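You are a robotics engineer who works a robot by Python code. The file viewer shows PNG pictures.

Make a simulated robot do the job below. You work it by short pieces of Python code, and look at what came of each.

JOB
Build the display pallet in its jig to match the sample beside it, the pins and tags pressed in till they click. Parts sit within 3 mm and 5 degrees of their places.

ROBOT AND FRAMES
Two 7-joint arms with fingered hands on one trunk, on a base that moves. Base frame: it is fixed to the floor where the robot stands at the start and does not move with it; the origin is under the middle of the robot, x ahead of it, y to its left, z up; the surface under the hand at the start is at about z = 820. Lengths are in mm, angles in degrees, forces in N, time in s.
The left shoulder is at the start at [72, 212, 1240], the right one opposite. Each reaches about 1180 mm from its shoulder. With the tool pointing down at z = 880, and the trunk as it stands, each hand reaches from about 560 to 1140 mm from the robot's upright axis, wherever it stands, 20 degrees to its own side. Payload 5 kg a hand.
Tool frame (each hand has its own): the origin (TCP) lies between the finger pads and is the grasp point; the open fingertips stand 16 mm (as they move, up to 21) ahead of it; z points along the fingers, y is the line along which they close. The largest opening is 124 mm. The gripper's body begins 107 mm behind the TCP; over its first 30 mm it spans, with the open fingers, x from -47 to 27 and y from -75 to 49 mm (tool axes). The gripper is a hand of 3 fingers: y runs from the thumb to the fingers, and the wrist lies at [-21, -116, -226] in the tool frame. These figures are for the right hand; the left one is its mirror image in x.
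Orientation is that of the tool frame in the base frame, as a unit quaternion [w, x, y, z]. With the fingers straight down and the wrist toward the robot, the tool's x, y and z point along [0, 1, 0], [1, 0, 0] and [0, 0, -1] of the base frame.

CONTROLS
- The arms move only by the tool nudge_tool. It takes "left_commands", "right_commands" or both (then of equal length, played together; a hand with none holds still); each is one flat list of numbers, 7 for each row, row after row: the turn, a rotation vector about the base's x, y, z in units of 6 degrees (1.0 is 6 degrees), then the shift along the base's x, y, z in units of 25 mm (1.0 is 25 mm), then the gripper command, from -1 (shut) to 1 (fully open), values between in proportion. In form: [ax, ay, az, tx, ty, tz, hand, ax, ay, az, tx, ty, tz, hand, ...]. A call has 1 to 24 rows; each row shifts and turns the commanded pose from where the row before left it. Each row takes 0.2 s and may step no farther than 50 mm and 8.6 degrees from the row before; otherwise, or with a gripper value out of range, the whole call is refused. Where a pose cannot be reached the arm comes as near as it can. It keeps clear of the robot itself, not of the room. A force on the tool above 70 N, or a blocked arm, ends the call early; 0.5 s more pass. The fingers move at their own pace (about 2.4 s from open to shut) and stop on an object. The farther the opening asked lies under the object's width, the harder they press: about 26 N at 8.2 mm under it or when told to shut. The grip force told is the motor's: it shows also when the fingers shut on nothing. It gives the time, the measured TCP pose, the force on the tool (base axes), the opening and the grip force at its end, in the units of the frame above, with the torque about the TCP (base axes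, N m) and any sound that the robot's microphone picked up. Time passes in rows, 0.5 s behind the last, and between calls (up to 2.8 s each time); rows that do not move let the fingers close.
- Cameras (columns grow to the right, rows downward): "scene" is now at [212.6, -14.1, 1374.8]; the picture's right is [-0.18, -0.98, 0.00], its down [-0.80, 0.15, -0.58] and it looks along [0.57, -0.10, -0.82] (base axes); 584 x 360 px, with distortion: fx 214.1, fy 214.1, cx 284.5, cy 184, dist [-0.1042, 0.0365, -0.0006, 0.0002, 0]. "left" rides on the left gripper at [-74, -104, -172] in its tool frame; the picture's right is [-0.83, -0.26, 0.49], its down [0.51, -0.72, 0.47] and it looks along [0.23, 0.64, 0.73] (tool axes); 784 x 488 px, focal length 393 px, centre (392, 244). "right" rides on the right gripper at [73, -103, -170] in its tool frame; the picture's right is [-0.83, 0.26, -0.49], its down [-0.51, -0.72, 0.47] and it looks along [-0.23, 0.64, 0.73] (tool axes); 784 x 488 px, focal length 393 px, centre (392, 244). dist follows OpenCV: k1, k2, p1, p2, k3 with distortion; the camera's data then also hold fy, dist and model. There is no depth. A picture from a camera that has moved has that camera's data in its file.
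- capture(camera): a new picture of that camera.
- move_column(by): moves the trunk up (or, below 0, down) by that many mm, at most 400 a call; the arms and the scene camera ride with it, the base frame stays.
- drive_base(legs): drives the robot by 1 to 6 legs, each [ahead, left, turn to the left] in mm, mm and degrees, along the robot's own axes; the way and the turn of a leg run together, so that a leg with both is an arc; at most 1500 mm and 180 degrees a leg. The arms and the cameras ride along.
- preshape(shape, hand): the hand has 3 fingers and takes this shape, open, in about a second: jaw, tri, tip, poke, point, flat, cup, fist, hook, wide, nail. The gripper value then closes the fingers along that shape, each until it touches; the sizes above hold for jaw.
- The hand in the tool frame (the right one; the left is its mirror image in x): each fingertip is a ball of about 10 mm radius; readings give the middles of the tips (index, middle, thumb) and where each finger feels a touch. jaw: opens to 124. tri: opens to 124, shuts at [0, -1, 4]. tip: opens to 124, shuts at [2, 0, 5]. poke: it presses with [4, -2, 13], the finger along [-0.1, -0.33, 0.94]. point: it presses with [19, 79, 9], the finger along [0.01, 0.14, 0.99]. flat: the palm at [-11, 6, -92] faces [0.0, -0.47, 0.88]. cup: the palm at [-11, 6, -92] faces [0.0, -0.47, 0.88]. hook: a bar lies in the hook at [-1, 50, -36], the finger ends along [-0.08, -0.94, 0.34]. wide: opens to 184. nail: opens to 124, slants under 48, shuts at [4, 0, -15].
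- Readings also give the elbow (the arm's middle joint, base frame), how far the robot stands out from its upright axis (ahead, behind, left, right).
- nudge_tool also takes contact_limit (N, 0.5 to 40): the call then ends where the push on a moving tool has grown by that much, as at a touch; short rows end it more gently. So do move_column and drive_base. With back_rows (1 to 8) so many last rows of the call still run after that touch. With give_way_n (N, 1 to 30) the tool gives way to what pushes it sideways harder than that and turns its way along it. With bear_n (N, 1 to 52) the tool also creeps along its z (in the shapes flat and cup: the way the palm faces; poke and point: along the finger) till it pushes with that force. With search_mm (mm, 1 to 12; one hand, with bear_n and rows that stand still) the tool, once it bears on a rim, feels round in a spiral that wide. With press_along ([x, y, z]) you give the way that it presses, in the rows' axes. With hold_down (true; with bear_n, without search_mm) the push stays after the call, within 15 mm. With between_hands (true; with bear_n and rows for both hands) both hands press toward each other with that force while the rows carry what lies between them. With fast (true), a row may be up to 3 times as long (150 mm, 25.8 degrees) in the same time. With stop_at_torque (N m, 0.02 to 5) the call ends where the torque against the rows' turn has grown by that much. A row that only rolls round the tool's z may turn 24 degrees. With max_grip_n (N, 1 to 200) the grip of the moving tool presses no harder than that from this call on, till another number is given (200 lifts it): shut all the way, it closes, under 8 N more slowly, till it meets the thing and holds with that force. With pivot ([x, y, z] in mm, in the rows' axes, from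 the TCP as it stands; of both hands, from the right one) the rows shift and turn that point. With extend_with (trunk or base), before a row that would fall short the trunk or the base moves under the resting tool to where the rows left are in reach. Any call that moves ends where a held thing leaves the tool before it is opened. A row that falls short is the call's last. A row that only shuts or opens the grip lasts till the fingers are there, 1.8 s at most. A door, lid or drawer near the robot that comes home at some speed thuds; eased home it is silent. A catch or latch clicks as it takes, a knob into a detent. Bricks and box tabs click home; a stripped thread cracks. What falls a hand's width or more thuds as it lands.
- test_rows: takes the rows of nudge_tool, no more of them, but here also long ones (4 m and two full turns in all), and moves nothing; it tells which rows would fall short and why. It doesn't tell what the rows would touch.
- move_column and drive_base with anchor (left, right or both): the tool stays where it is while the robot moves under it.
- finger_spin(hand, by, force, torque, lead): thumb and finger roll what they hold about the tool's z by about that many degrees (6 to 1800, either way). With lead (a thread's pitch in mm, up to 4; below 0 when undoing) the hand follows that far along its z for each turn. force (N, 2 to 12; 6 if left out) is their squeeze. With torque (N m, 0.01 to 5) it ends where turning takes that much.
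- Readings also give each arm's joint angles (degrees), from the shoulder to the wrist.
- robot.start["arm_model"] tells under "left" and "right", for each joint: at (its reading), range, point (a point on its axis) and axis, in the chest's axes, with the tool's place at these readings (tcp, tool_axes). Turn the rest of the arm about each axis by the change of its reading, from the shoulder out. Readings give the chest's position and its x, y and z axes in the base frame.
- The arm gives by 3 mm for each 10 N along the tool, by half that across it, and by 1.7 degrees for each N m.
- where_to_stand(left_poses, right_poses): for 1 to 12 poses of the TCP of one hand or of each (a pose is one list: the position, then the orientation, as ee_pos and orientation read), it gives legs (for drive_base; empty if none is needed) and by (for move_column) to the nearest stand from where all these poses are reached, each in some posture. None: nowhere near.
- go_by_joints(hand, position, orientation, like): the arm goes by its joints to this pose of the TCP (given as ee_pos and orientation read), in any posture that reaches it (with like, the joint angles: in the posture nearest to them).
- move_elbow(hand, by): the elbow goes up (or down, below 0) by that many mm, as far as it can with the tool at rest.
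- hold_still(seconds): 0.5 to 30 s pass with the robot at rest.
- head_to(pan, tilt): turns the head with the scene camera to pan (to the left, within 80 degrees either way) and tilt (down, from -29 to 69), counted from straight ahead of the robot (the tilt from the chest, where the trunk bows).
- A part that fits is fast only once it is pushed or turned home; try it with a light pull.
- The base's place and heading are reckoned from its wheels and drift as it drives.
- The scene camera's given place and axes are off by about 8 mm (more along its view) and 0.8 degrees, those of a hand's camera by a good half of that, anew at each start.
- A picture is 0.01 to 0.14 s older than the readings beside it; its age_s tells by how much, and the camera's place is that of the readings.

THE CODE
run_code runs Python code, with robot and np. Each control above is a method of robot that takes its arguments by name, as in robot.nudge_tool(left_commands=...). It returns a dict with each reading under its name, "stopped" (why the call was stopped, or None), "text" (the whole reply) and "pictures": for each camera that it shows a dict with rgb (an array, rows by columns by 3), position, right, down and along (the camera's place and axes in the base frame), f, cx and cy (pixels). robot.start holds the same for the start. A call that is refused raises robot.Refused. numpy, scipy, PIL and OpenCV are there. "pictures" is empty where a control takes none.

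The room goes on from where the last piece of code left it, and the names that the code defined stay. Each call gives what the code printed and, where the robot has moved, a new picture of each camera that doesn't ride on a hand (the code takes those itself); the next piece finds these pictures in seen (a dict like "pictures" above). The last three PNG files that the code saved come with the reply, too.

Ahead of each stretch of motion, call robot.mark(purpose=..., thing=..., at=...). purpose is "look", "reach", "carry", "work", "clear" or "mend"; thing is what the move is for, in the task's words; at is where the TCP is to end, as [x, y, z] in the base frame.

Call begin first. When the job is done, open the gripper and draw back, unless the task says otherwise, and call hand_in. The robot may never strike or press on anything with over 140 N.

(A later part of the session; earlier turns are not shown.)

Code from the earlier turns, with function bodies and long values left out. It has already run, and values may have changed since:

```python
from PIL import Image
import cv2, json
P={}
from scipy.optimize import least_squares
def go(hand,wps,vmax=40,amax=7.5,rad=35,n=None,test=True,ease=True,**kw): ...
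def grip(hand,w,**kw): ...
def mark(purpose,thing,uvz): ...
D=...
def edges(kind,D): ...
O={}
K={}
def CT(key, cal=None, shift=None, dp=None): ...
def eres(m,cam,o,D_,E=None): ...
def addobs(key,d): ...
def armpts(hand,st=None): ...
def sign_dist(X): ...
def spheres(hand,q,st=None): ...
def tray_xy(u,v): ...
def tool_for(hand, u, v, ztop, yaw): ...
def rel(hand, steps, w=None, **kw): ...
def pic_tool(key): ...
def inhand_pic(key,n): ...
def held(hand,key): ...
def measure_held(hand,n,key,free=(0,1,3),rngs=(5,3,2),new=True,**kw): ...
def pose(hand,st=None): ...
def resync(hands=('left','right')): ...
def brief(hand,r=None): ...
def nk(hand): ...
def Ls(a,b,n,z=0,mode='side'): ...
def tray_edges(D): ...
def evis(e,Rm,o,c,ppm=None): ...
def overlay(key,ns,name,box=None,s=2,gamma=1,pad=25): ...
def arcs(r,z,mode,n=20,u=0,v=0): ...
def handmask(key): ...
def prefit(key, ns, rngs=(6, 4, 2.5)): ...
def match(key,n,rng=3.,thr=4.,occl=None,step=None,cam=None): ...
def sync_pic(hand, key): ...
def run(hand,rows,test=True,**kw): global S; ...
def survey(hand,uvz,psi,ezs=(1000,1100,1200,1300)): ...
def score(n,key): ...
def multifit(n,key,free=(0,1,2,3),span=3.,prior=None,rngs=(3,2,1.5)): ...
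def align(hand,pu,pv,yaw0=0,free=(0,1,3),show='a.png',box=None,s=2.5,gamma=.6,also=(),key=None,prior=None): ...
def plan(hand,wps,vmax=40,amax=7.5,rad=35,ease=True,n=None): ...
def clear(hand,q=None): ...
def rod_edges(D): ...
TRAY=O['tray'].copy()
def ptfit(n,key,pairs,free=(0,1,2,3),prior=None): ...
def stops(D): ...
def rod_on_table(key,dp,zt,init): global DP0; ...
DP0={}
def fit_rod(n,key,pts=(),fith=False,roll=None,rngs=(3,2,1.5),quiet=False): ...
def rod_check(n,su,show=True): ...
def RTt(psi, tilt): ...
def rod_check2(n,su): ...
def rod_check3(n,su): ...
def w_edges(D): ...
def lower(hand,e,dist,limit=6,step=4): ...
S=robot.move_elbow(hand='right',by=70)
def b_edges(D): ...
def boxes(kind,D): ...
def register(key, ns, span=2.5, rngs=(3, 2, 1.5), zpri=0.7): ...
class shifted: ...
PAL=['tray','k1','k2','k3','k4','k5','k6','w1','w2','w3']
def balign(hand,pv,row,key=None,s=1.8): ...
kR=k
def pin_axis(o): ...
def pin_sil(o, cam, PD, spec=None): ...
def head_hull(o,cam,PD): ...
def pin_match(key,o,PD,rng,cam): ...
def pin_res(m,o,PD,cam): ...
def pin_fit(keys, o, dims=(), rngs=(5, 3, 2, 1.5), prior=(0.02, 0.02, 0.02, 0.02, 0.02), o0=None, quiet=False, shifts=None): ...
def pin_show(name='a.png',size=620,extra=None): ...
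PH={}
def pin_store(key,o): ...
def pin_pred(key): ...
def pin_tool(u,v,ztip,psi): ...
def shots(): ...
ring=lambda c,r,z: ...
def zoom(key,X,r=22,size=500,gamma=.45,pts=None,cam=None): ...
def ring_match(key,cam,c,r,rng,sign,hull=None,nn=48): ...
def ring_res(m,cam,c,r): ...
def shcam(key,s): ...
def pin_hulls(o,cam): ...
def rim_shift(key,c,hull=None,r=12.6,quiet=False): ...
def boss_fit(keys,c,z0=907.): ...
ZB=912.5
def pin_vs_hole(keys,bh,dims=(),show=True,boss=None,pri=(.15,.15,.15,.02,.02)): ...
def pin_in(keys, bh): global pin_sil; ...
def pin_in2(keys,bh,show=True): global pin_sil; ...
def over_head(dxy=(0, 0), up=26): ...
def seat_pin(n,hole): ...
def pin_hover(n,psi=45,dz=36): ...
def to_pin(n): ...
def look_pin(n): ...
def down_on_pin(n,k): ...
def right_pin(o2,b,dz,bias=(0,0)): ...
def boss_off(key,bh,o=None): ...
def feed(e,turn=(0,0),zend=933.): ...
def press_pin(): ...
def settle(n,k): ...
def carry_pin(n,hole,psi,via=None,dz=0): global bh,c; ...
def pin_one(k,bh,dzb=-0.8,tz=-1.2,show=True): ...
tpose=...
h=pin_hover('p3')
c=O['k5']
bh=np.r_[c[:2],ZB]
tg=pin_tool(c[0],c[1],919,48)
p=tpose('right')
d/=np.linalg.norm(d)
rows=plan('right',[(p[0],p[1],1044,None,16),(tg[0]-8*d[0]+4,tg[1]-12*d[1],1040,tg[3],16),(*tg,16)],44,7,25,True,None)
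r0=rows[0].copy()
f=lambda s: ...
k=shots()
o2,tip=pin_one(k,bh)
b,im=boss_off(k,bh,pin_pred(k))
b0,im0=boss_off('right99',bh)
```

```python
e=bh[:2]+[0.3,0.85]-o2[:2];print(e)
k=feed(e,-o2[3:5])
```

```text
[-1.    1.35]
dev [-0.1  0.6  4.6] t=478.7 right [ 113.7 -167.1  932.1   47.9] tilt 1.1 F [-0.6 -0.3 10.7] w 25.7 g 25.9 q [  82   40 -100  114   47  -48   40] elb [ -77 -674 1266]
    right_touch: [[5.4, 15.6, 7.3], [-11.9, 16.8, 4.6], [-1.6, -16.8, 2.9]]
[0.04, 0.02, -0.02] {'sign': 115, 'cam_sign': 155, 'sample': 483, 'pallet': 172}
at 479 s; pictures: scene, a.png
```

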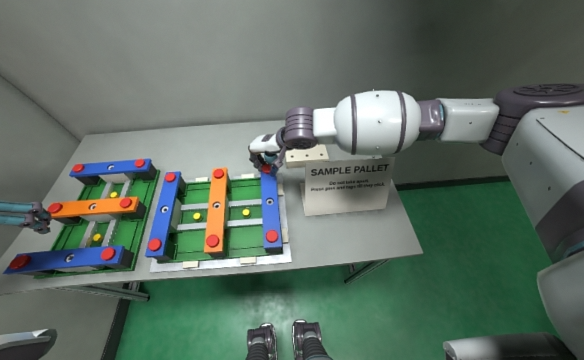

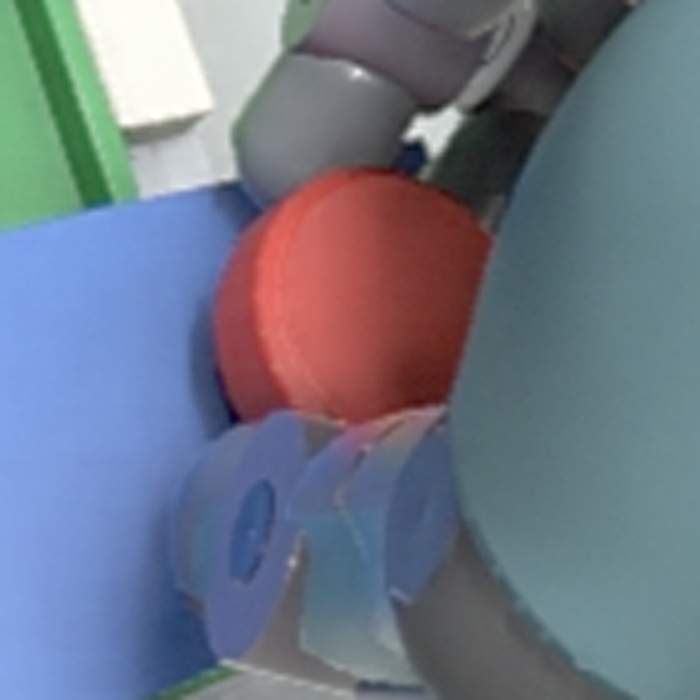

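```python
k=press_pin()
```

```text
dev [-0.7 -0.7 -0.6] t=479.6 right [ 113.2 -168.2  933.5   47.9] tilt 1.3 F [ 0.6 -0.1 -0.4] w 31.1 g 0.1 q [  82   40 -100  114   47  -48   40] elb [ -74 -673 1269]
    right_touch: [None, [-10.8, 16.8, 4.6], None]
dev [-0.1 -0.2 -3.2] t=482.5 right [ 113.6 -168.7  957.8   47.9] tilt 1.3 F [ 0.8 -0.1 -0.4] w 0.2 g 26.2 q [ 84  40 -98 116  50 -50  39] elb [ -74 -680 1280]
dev [ 3.8  2.8 21.4] t=485.1 right [ 117.4 -165.7  944.4   48. ] tilt 0.6 F [-0.7  0.6  1.7] w 0.2 g 26.3 q [ 83  40 -99 115  48 -48  40] elb [ -77 -675 1268]
    STOP stopped in row 10 (right hand): the force on the tool changed by as much as was asked; the
    heard: snap
at 485 s; pictures: scene, a.png
```

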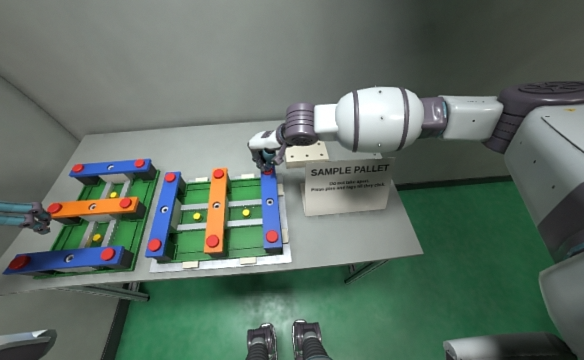

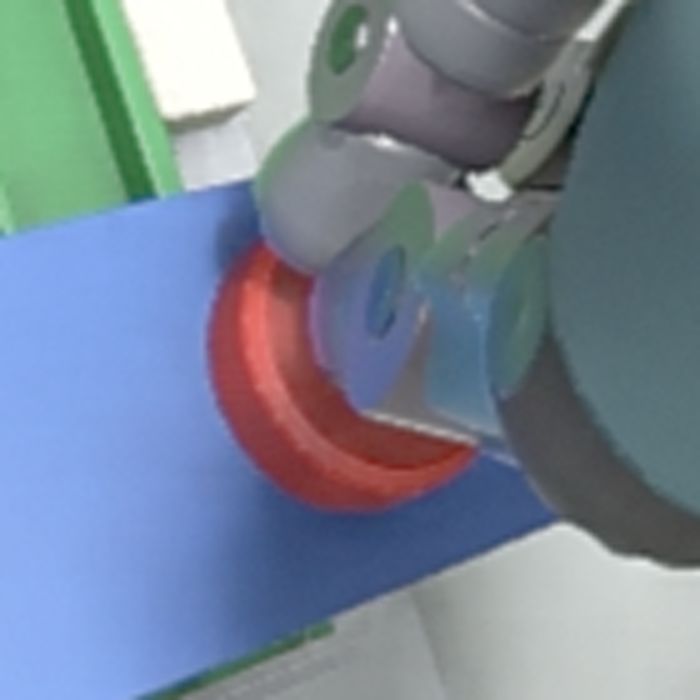

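```python
O['p3']=np.r_[O['k5'][:2],922.5,0,0,0]
p=tpose('right');mark('clear','display pallet',(150,-340,1130))
go('right',[(p[0],p[1],1080,None,30),(150,-340,1130,72,110)],vmax=44,rad=50);print(clear('right'))
k=shots()
Image.fromarray(cv2.resize((255*(P[k]['rgb']/255.)**.8).astype(np.uint8),None,fx=1.8,fy=1.8,interpolation=cv2.INTER_CUBIC)).save('a.png')
Image.fromarray(cv2.resize((255*(P['l'+k]['rgb']/255.)**.8).astype(np.uint8),None,fx=1.8,fy=1.8,interpolation=cv2.INTER_CUBIC)).save('b.png')
Image.fromarray(cv2.resize(P['s'+k]['rgb'][120:300,0:410],None,fx=3.6,fy=3.6,interpolation=cv2.INTER_CUBIC)).save('c.png')
```

```text
dev [ 0.3  0.6 -1.7] t=487.4 right [ 150.3 -339.4 1128.3   72. ] tilt 0.2 F [-0.7 -0.2 -0.2] w 35.0 g 0.1 q [ 95  58 -90 110 104 -55 -26] elb [-166 -779 1362]
{'sign': 289, 'cam_sign': 293, 'sample': 774, 'pallet': 424}
at 488 s; pictures: scene, a.png, b.png, c.png
```

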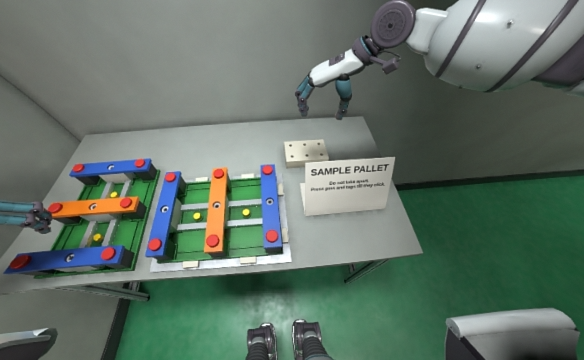

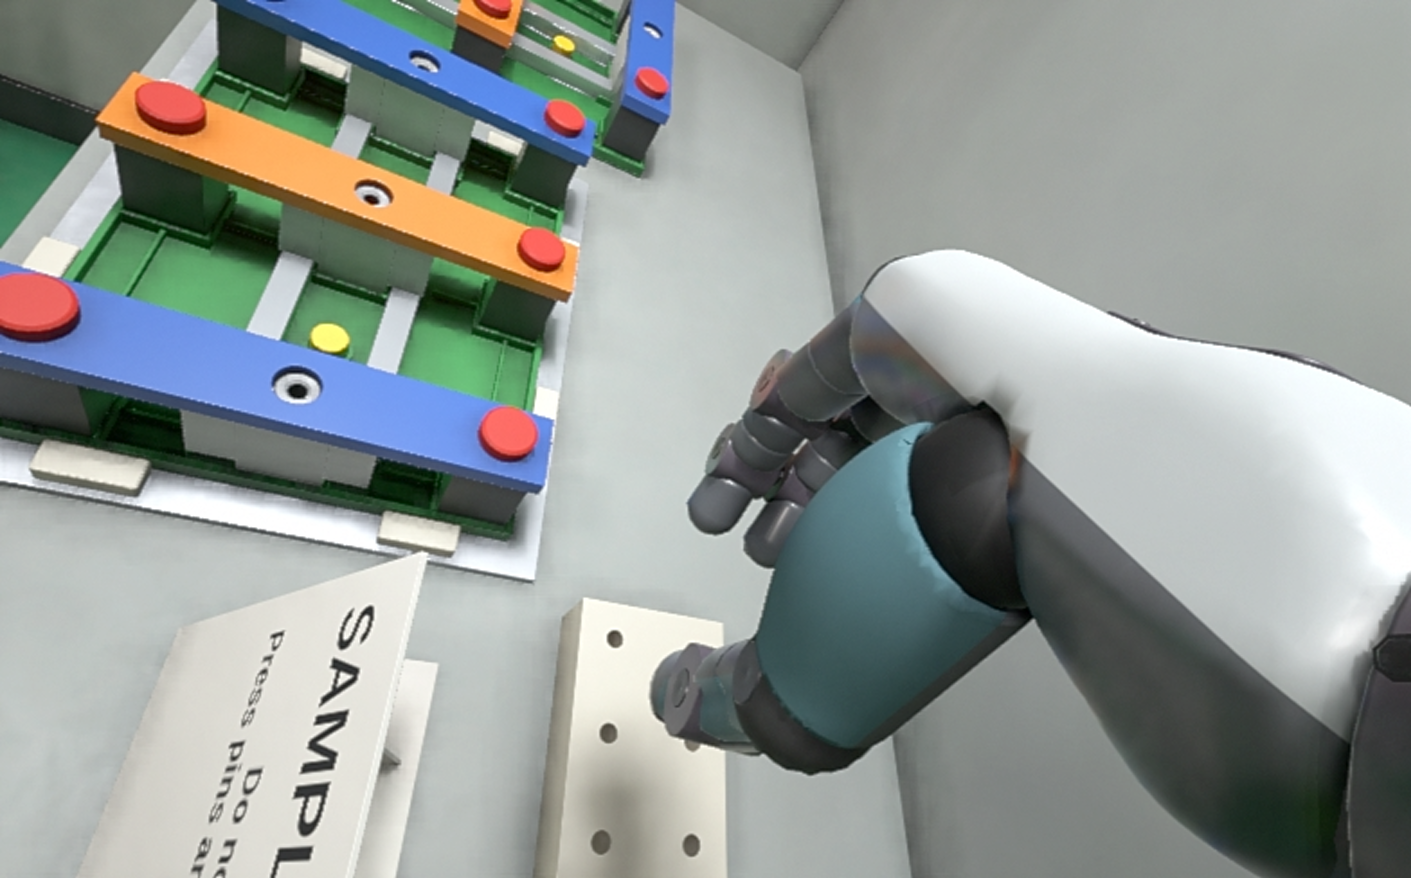

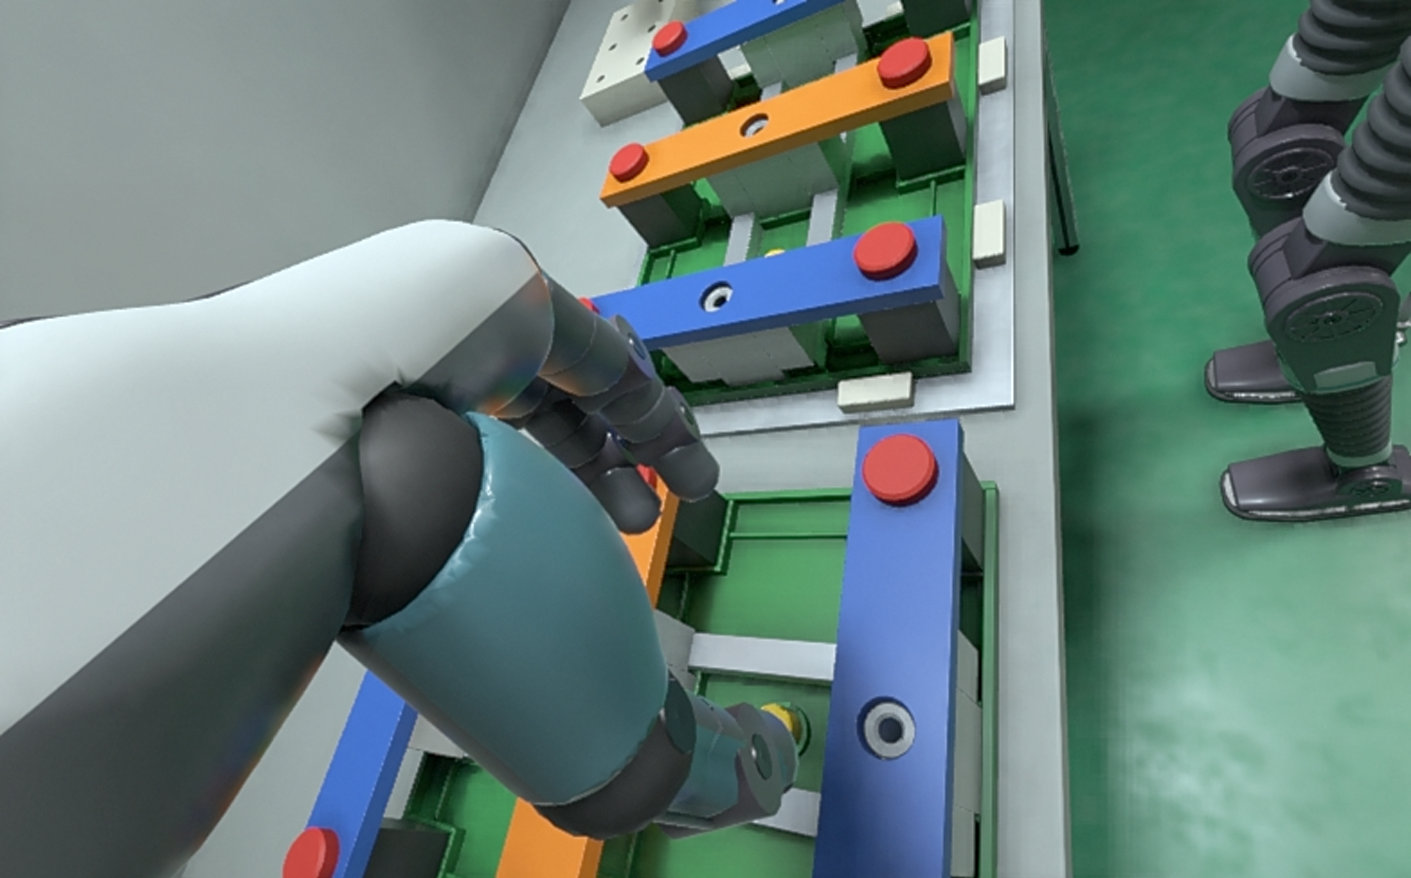

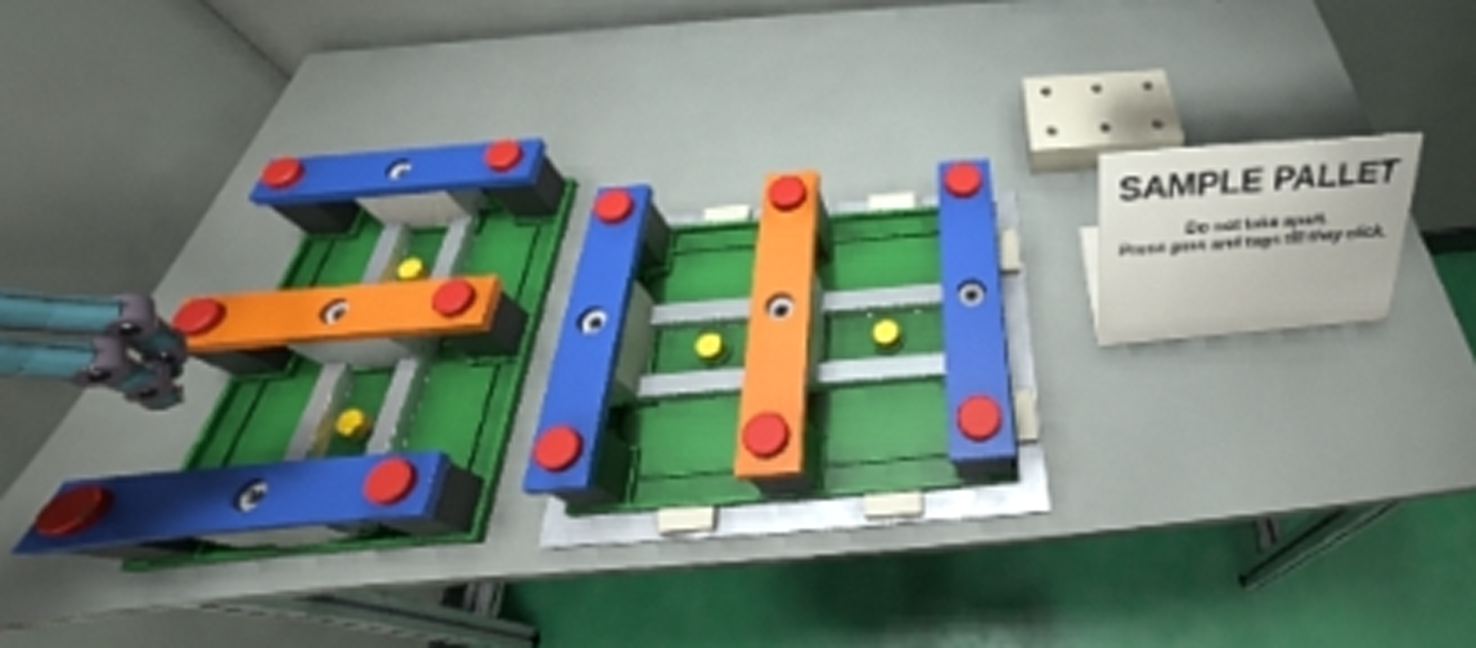

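```python
seat={'p4':'k2','p1':'k1','p5':'k3','p2':'k4','p6':'k6','p3':'k5'}
for n,v in(('b1',170),('or',0),('b2',-170)): O[n]=np.r_[tray_xy(0,v),912.8,TRAY[3],0,0]
nom={n:O[n].copy() for n in list(seat)+['b1','or','b2']}
for kk in(k,'l'+k):
    DP0[kk]=prefit(kk,PAL+['rA','rB','t1','t2'])
    cam=CT(kk,dp=DP0[kk])
    for n in nom:
        O[n]=nom[n].copy();fr=[0,1] if n in seat else[0,1,3];E=edges(K[n],D);ok=True
        for rg in(4,2.5,1.5):
            m=match(kk,n,rg,cam=cam)
            if not m or len(m['t'])<14: ok=False;break
            def f(x): o=O[n].copy();o[fr]=x;return eres(m,cam,o,D,E)
            q=least_squares(f,O[n][fr],loss='cauchy',f_scale=.5);O[n][fr]=q.x
        if ok: print(kk,n,'off',(O[n]-nom[n])[fr].round(1),'n',len(q.fun),'mad %.2f'%np.median(np.abs(q.fun)))
        O[n]=nom[n].copy()
# pin head heights from the two hand cameras together
cams={kk:CT(kk,dp=DP0[kk]) for kk in(k,'l'+k)}
for n in seat:
    E=edges(K[n],D)
    for rg in(4,2.5,1.5):
        ms=[m for m in(match(kk,n,rg,cam=cams[kk]) for kk in cams) if m and len(m['t'])>=14]
        if len(ms)<2: break
        q=least_squares(lambda x:np.concatenate([eres(m,cams[m['key']],np.r_[x,0,0,0],D,E) for m in ms]),O[n][:3],loss='cauchy',f_scale=.5);O[n][:3]=q.x
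    else: print(n,'3D off',(O[n]-nom[n])[:3].round(1))
    O[n]=nom[n].copy()
S=robot.hold_still(seconds=0.5);brief('right');brief('left')
overlay(k,list(nom)+['t2','rA','rB'],'a.png',s=2.6,box=(0,0,400,340),gamma=.8)
```

```text
right131 dp [ 0.59 -1.29 -0.8  -0.27  0.1   0.06] shift [-0.15  0.65  1.48] mad 0.31
right131 p1 off [0.6 5. ] n 52 mad 0.26
right131 p5 off [-1.   2.7] n 52 mad 0.09
right131 p2 off [0.8 3.5] n 52 mad 0.16
right131 p6 off [-0.9  1.5] n 34 mad 0.11
right131 p3 off [0.7 2.5] n 50 mad 0.09
right131 b1 off [ 0.3  0.  -0.1] n 85 mad 0.32
right131 or off [-0.1  0.3  0.2] n 120 mad 0.36
right131 b2 off [-0.3  0.3 -0.2] n 141 mad 0.37
lright131 dp [-1.98 -2.07 -2.04 -0.16  0.28  0.07] shift [ 0.45 -0.55  3.44] mad 0.32
lright131 p4 off [ 0.9 -2.9] n 52 mad 0.18
lright131 p5 off [ 0.5 -3.4] n 54 mad 0.24
lright131 p2 off [ 2.5 -2.3] n 52 mad 0.12
lright131 p3 off [ 1.9 -2.1] n 52 mad 0.21
lright131 b1 off [ 0.1 -0.2 -0.4] n 117 mad 0.37
lright131 or off [0.6 0.3 0.2] n 115 mad 0.42
lright131 b2 off [-0.7  1.3  0.5] n 38 mad 0.14
p5 3D off [-0.1  0.1  2.4]
p2 3D off [0.3 1.1 2.3]
p3 3D off [0.3 1.4 1.7]
t=488.8 right [ 150.4 -339.4 1128.4   71.9] tilt 0.1 F [-0.1 -0.6 -0.1] w 112.8 g 0.0 q [ 95  58 -90 110 104 -55 -26] elb [-170 -780 1365]
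t=488.8 left [-122.   417.7 1057.3  -60.1] tilt 0.2 F [ 0.1 -0.3 -0.2] w 68.4 g 0.0 q [ 55 113 -75 111 140 -50 -86] elb [-551  487 1493]
at 489 s; pictures: scene, a.png
```

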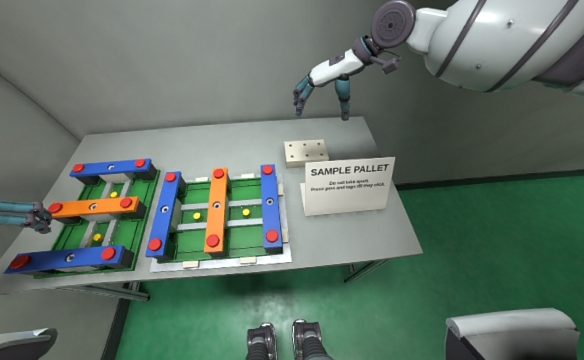

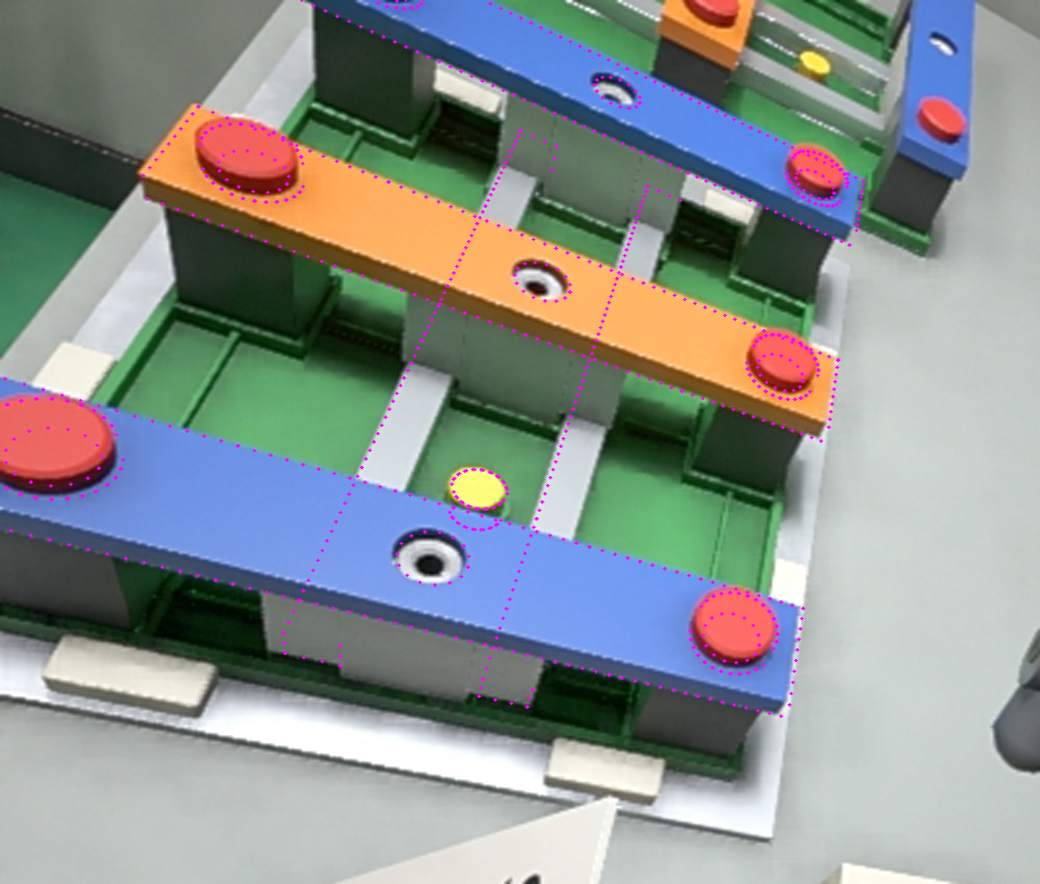

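```python
kk='l'+k;camL=CT(kk,dp=DP0[kk])
def gp(cam,uv,z):
    d=cam['along']+cam['right']*(uv[0]-cam['cx'])/cam['f']+cam['down']*(uv[1]-cam['cy'])/cam['f'];return cam['position']+d*(z-cam['position'][2])/d[2]
pa=gp(camL,(900/1.8,466/1.8),918);hm=gp(camL,(888/1.8,728/1.8),906);print(pa,hm)
yaw=np.degrees(np.arctan2(hm[1]-pa[1],hm[0]-pa[0]));print(yaw)
K['sb']=K['b1'];K['sp']=K['p1'];O['sb']=np.r_[hm,yaw,0,0];O['sp']=np.r_[pa,0,0,0]
res={}
for other in(kR,'right93'):
    O['sb']=np.r_[hm,yaw,0,0];O['sp']=np.r_[pa,0,0,0]
    cams={kk:camL,other:CT(other)}
    for n,fr in(('sb',[0,1,2,3]),('sp',[0,1,2])):
        E=edges(K[n],D)
        for rg in(9,6,4,2.5,1.5):
            ms=[m for m in(match(q_,n,rg,cam=cams[q_],occl=[]) for q_ in cams) if m]
            def f(x): o=O[n].copy();o[fr]=x;return np.concatenate([eres(m,cams[m['key']],o,D,E) for m in ms])
            q=least_squares(f,O[n][fr],loss='cauchy',f_scale=max(.5,rg/5));O[n][fr]=q.x
        print(other,n,O[n][:4].round(1),[len(m['t']) for m in ms],'mad %.2f'%np.median(np.abs(q.fun)))
    print('  head over board',(O['sp'][2]-O['sb'][2]).round(1))
overlay('right93',['sb','sp'],'a.png',s=4,box=(200,0,340,280),gamma=.8)
# the same for the built pallet
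cams={q_:CT(q_,dp=DP0[q_]) for q_ in(k,'l'+k)}
for n,fr in(('or',[0,1,2,3]),('b1',[0,1,2,3]),('p5',[0,1,2]),('p2',[0,1,2])):
    E=edges(K[n],D)
    for rg in(4,2.5,1.5):
        ms=[m for m in(match(q_,n,rg,cam=cams[q_]) for q_ in cams) if m]
        def f(x): o=O[n].copy();o[fr]=x;return np.concatenate([eres(m,cams[m['key']],o,D,E) for m in ms])
        q=least_squares(f,O[n][fr],loss='cauchy',f_scale=.5);O[n][fr]=q.x
    print(n,O[n][:4].round(1))
Image.fromarray(np.hstack([zoom(kR,O['sp'][:3],45,600,.8),zoom('l'+k,O['p4'][:3],36,600,.8),])).save('b.png')
```

```text
[-133.89  312.    918.  ] [-131.82  431.84  906.  ]
89.00785239273024
right88 sb [-130.7  431.2  906.3   89.1] [159, 120] mad 0.36
right88 sp [-131.2  311.7  917.2    0. ] [48, 52] mad 0.32
  head over board 11.0
right93 sb [-131.4  430.8  905.6   89.6] [155, 190] mad 0.40
right93 sp [-132.1  311.1  916.7    0. ] [48, 50] mad 0.17
  head over board 11.1
or [  0.3   0.6 913.   -0.4]
b1 [  2.1 170.2 913.1  -1. ]
p5 [-119.9    1.7  924.9    0. ]
p2 [120.5   0.1 924.8   0. ]
at 489 s; pictures: a.png, b.png
```

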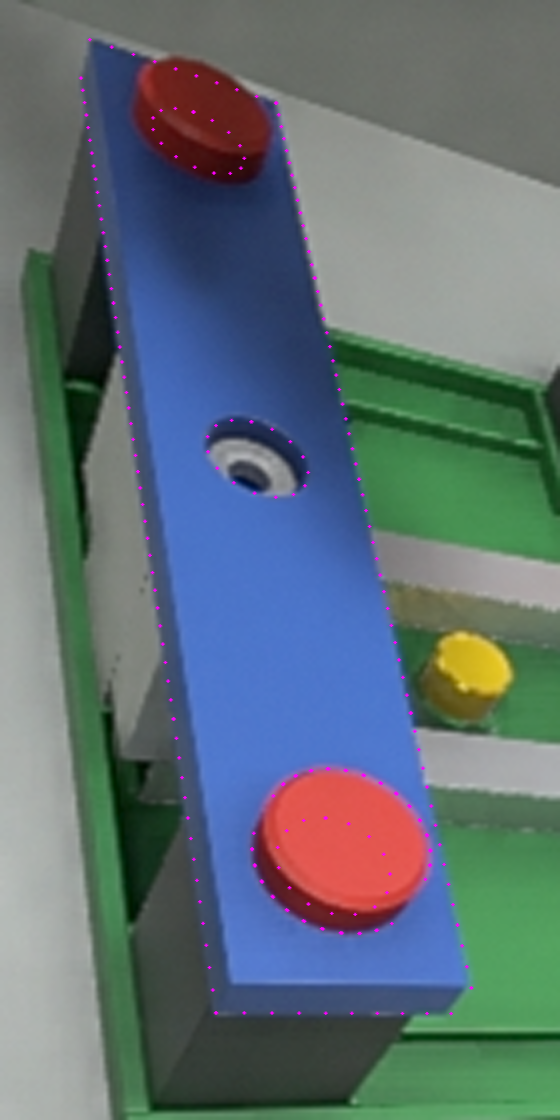

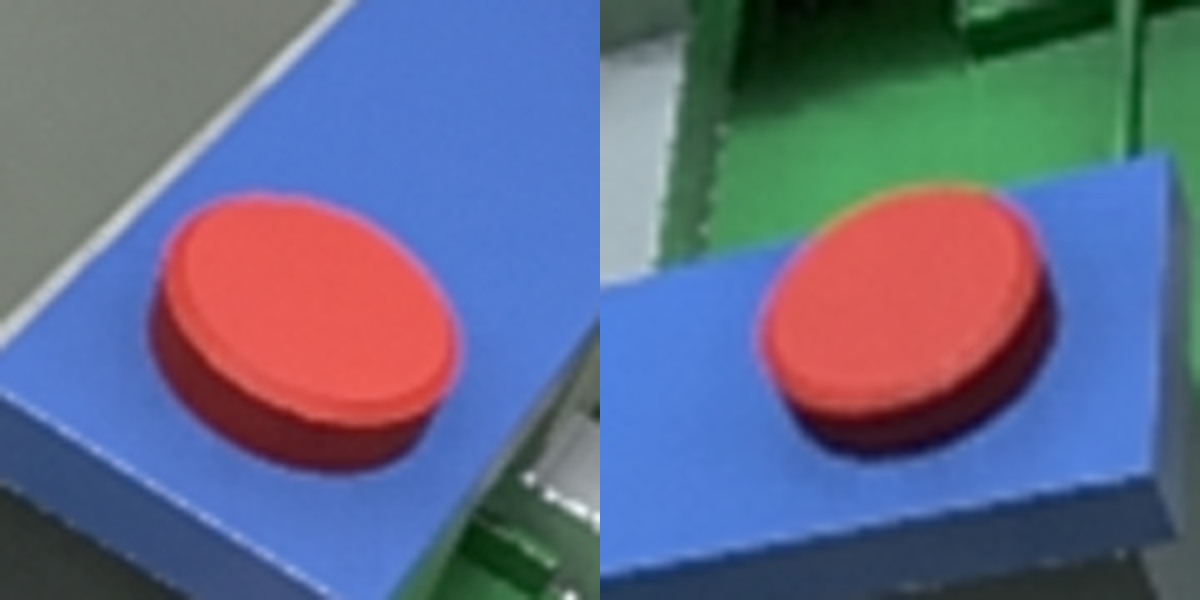

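```python
def boss_depth(keys,c):
    cams={q_:shcam(q_,rim_shift(q_,c,quiet=True)) for q_ in keys};x=np.r_[c[:2],c[2]-5.7];out=[]
    for rg in(3,2,1.2):
        ms={}
        for q_ in keys:
            m=ring_match(q_,cams[q_],x,10.9,rg,-1);d=cams[q_]['position']-c;a0=np.arctan2(d[1],d[0]);ms[q_]=[a for a in m if np.cos(a[0]-a0)<-.25]
        q=least_squares(lambda y:np.concatenate([ring_res(ms[q_],cams[q_],y,10.9) for q_ in keys]),x,loss='cauchy',f_scale=.3);x=q.x
    print(keys,'boss top minus board hole',(x-c).round(1),[len(m) for m in ms.values()])
    return [zoom(q_,c-[0,0,3],int(cams[q_]['f']*18/np.linalg.norm(cams[q_]['position']-c)),330,.8,np.vstack([ring(c,12.6,c[2]),ring(x,10.9,x[2])]),cams[q_]) for q_ in keys]
A=boss_depth(['right93','l'+k],O['sb'][:3].copy());B=boss_depth([k,'l'+k],O['b1'][:3].copy());Cc=boss_depth([k,'l'+k],O['or'][:3].copy())
Image.fromarray(np.vstack([np.hstack([A[0],B[0],Cc[0]]),np.hstack([A[1],B[1],Cc[1]])])).save('a.png')
# tray rim against board top: sample and build, same camera
Image.fromarray(np.hstack([zoom('right93',O['sb'][:3]+[0,-150,-40],70,700,.7),zoom(k,np.r_[150,-170,873.],70,700,.7)])).save('b.png')
```

```text
['right93', 'lright131'] boss top minus board hole [ 0.3 -0.2 -5.5] [21, 20]
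['right131', 'lright131'] boss top minus board hole [ 0.4 -0.5 -5.3] [20, 20]
['right131', 'lright131'] boss top minus board hole [-0.4  0.1 -5.4] [20, 20]
at 489 s; pictures: a.png, b.png
```

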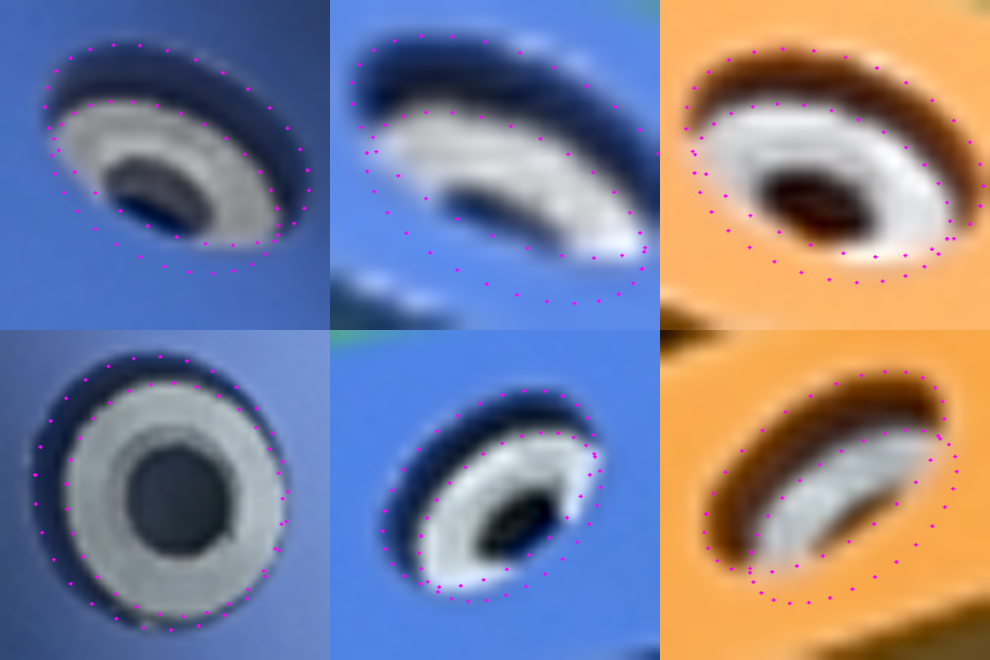

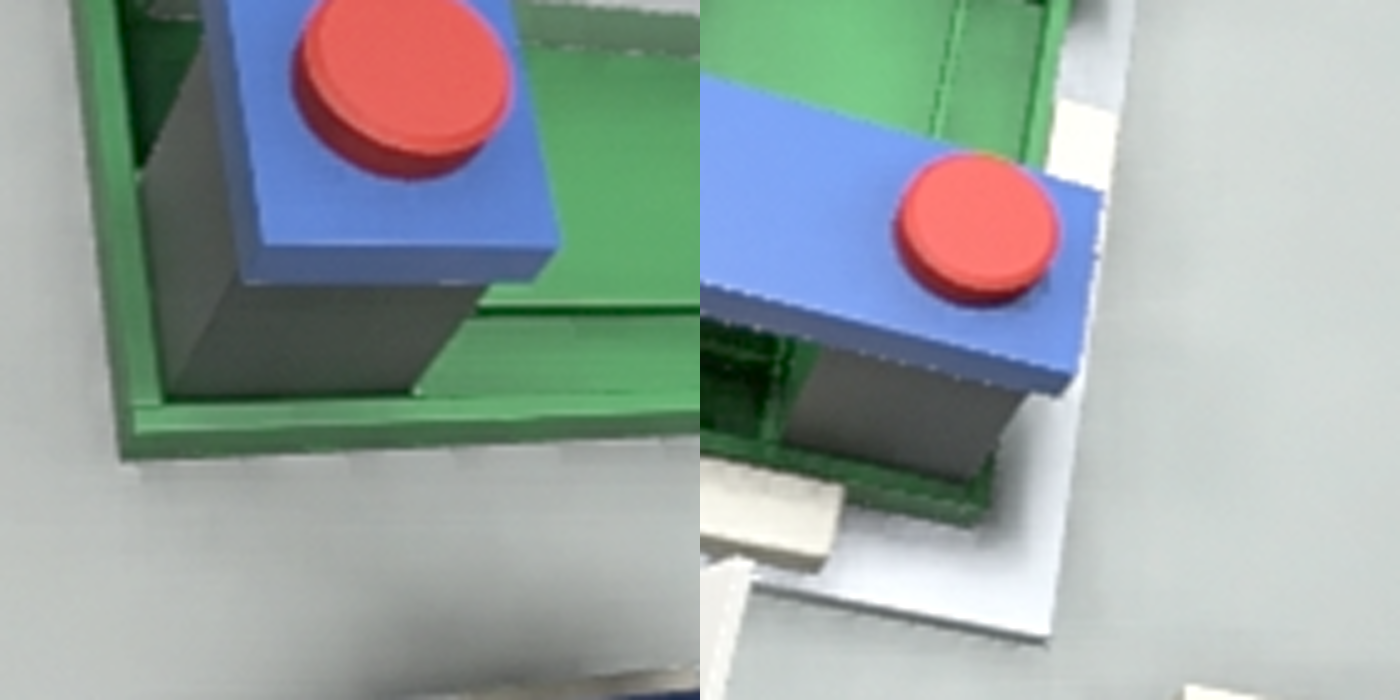

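Request:
hand_in()

```text
Handed in.
```

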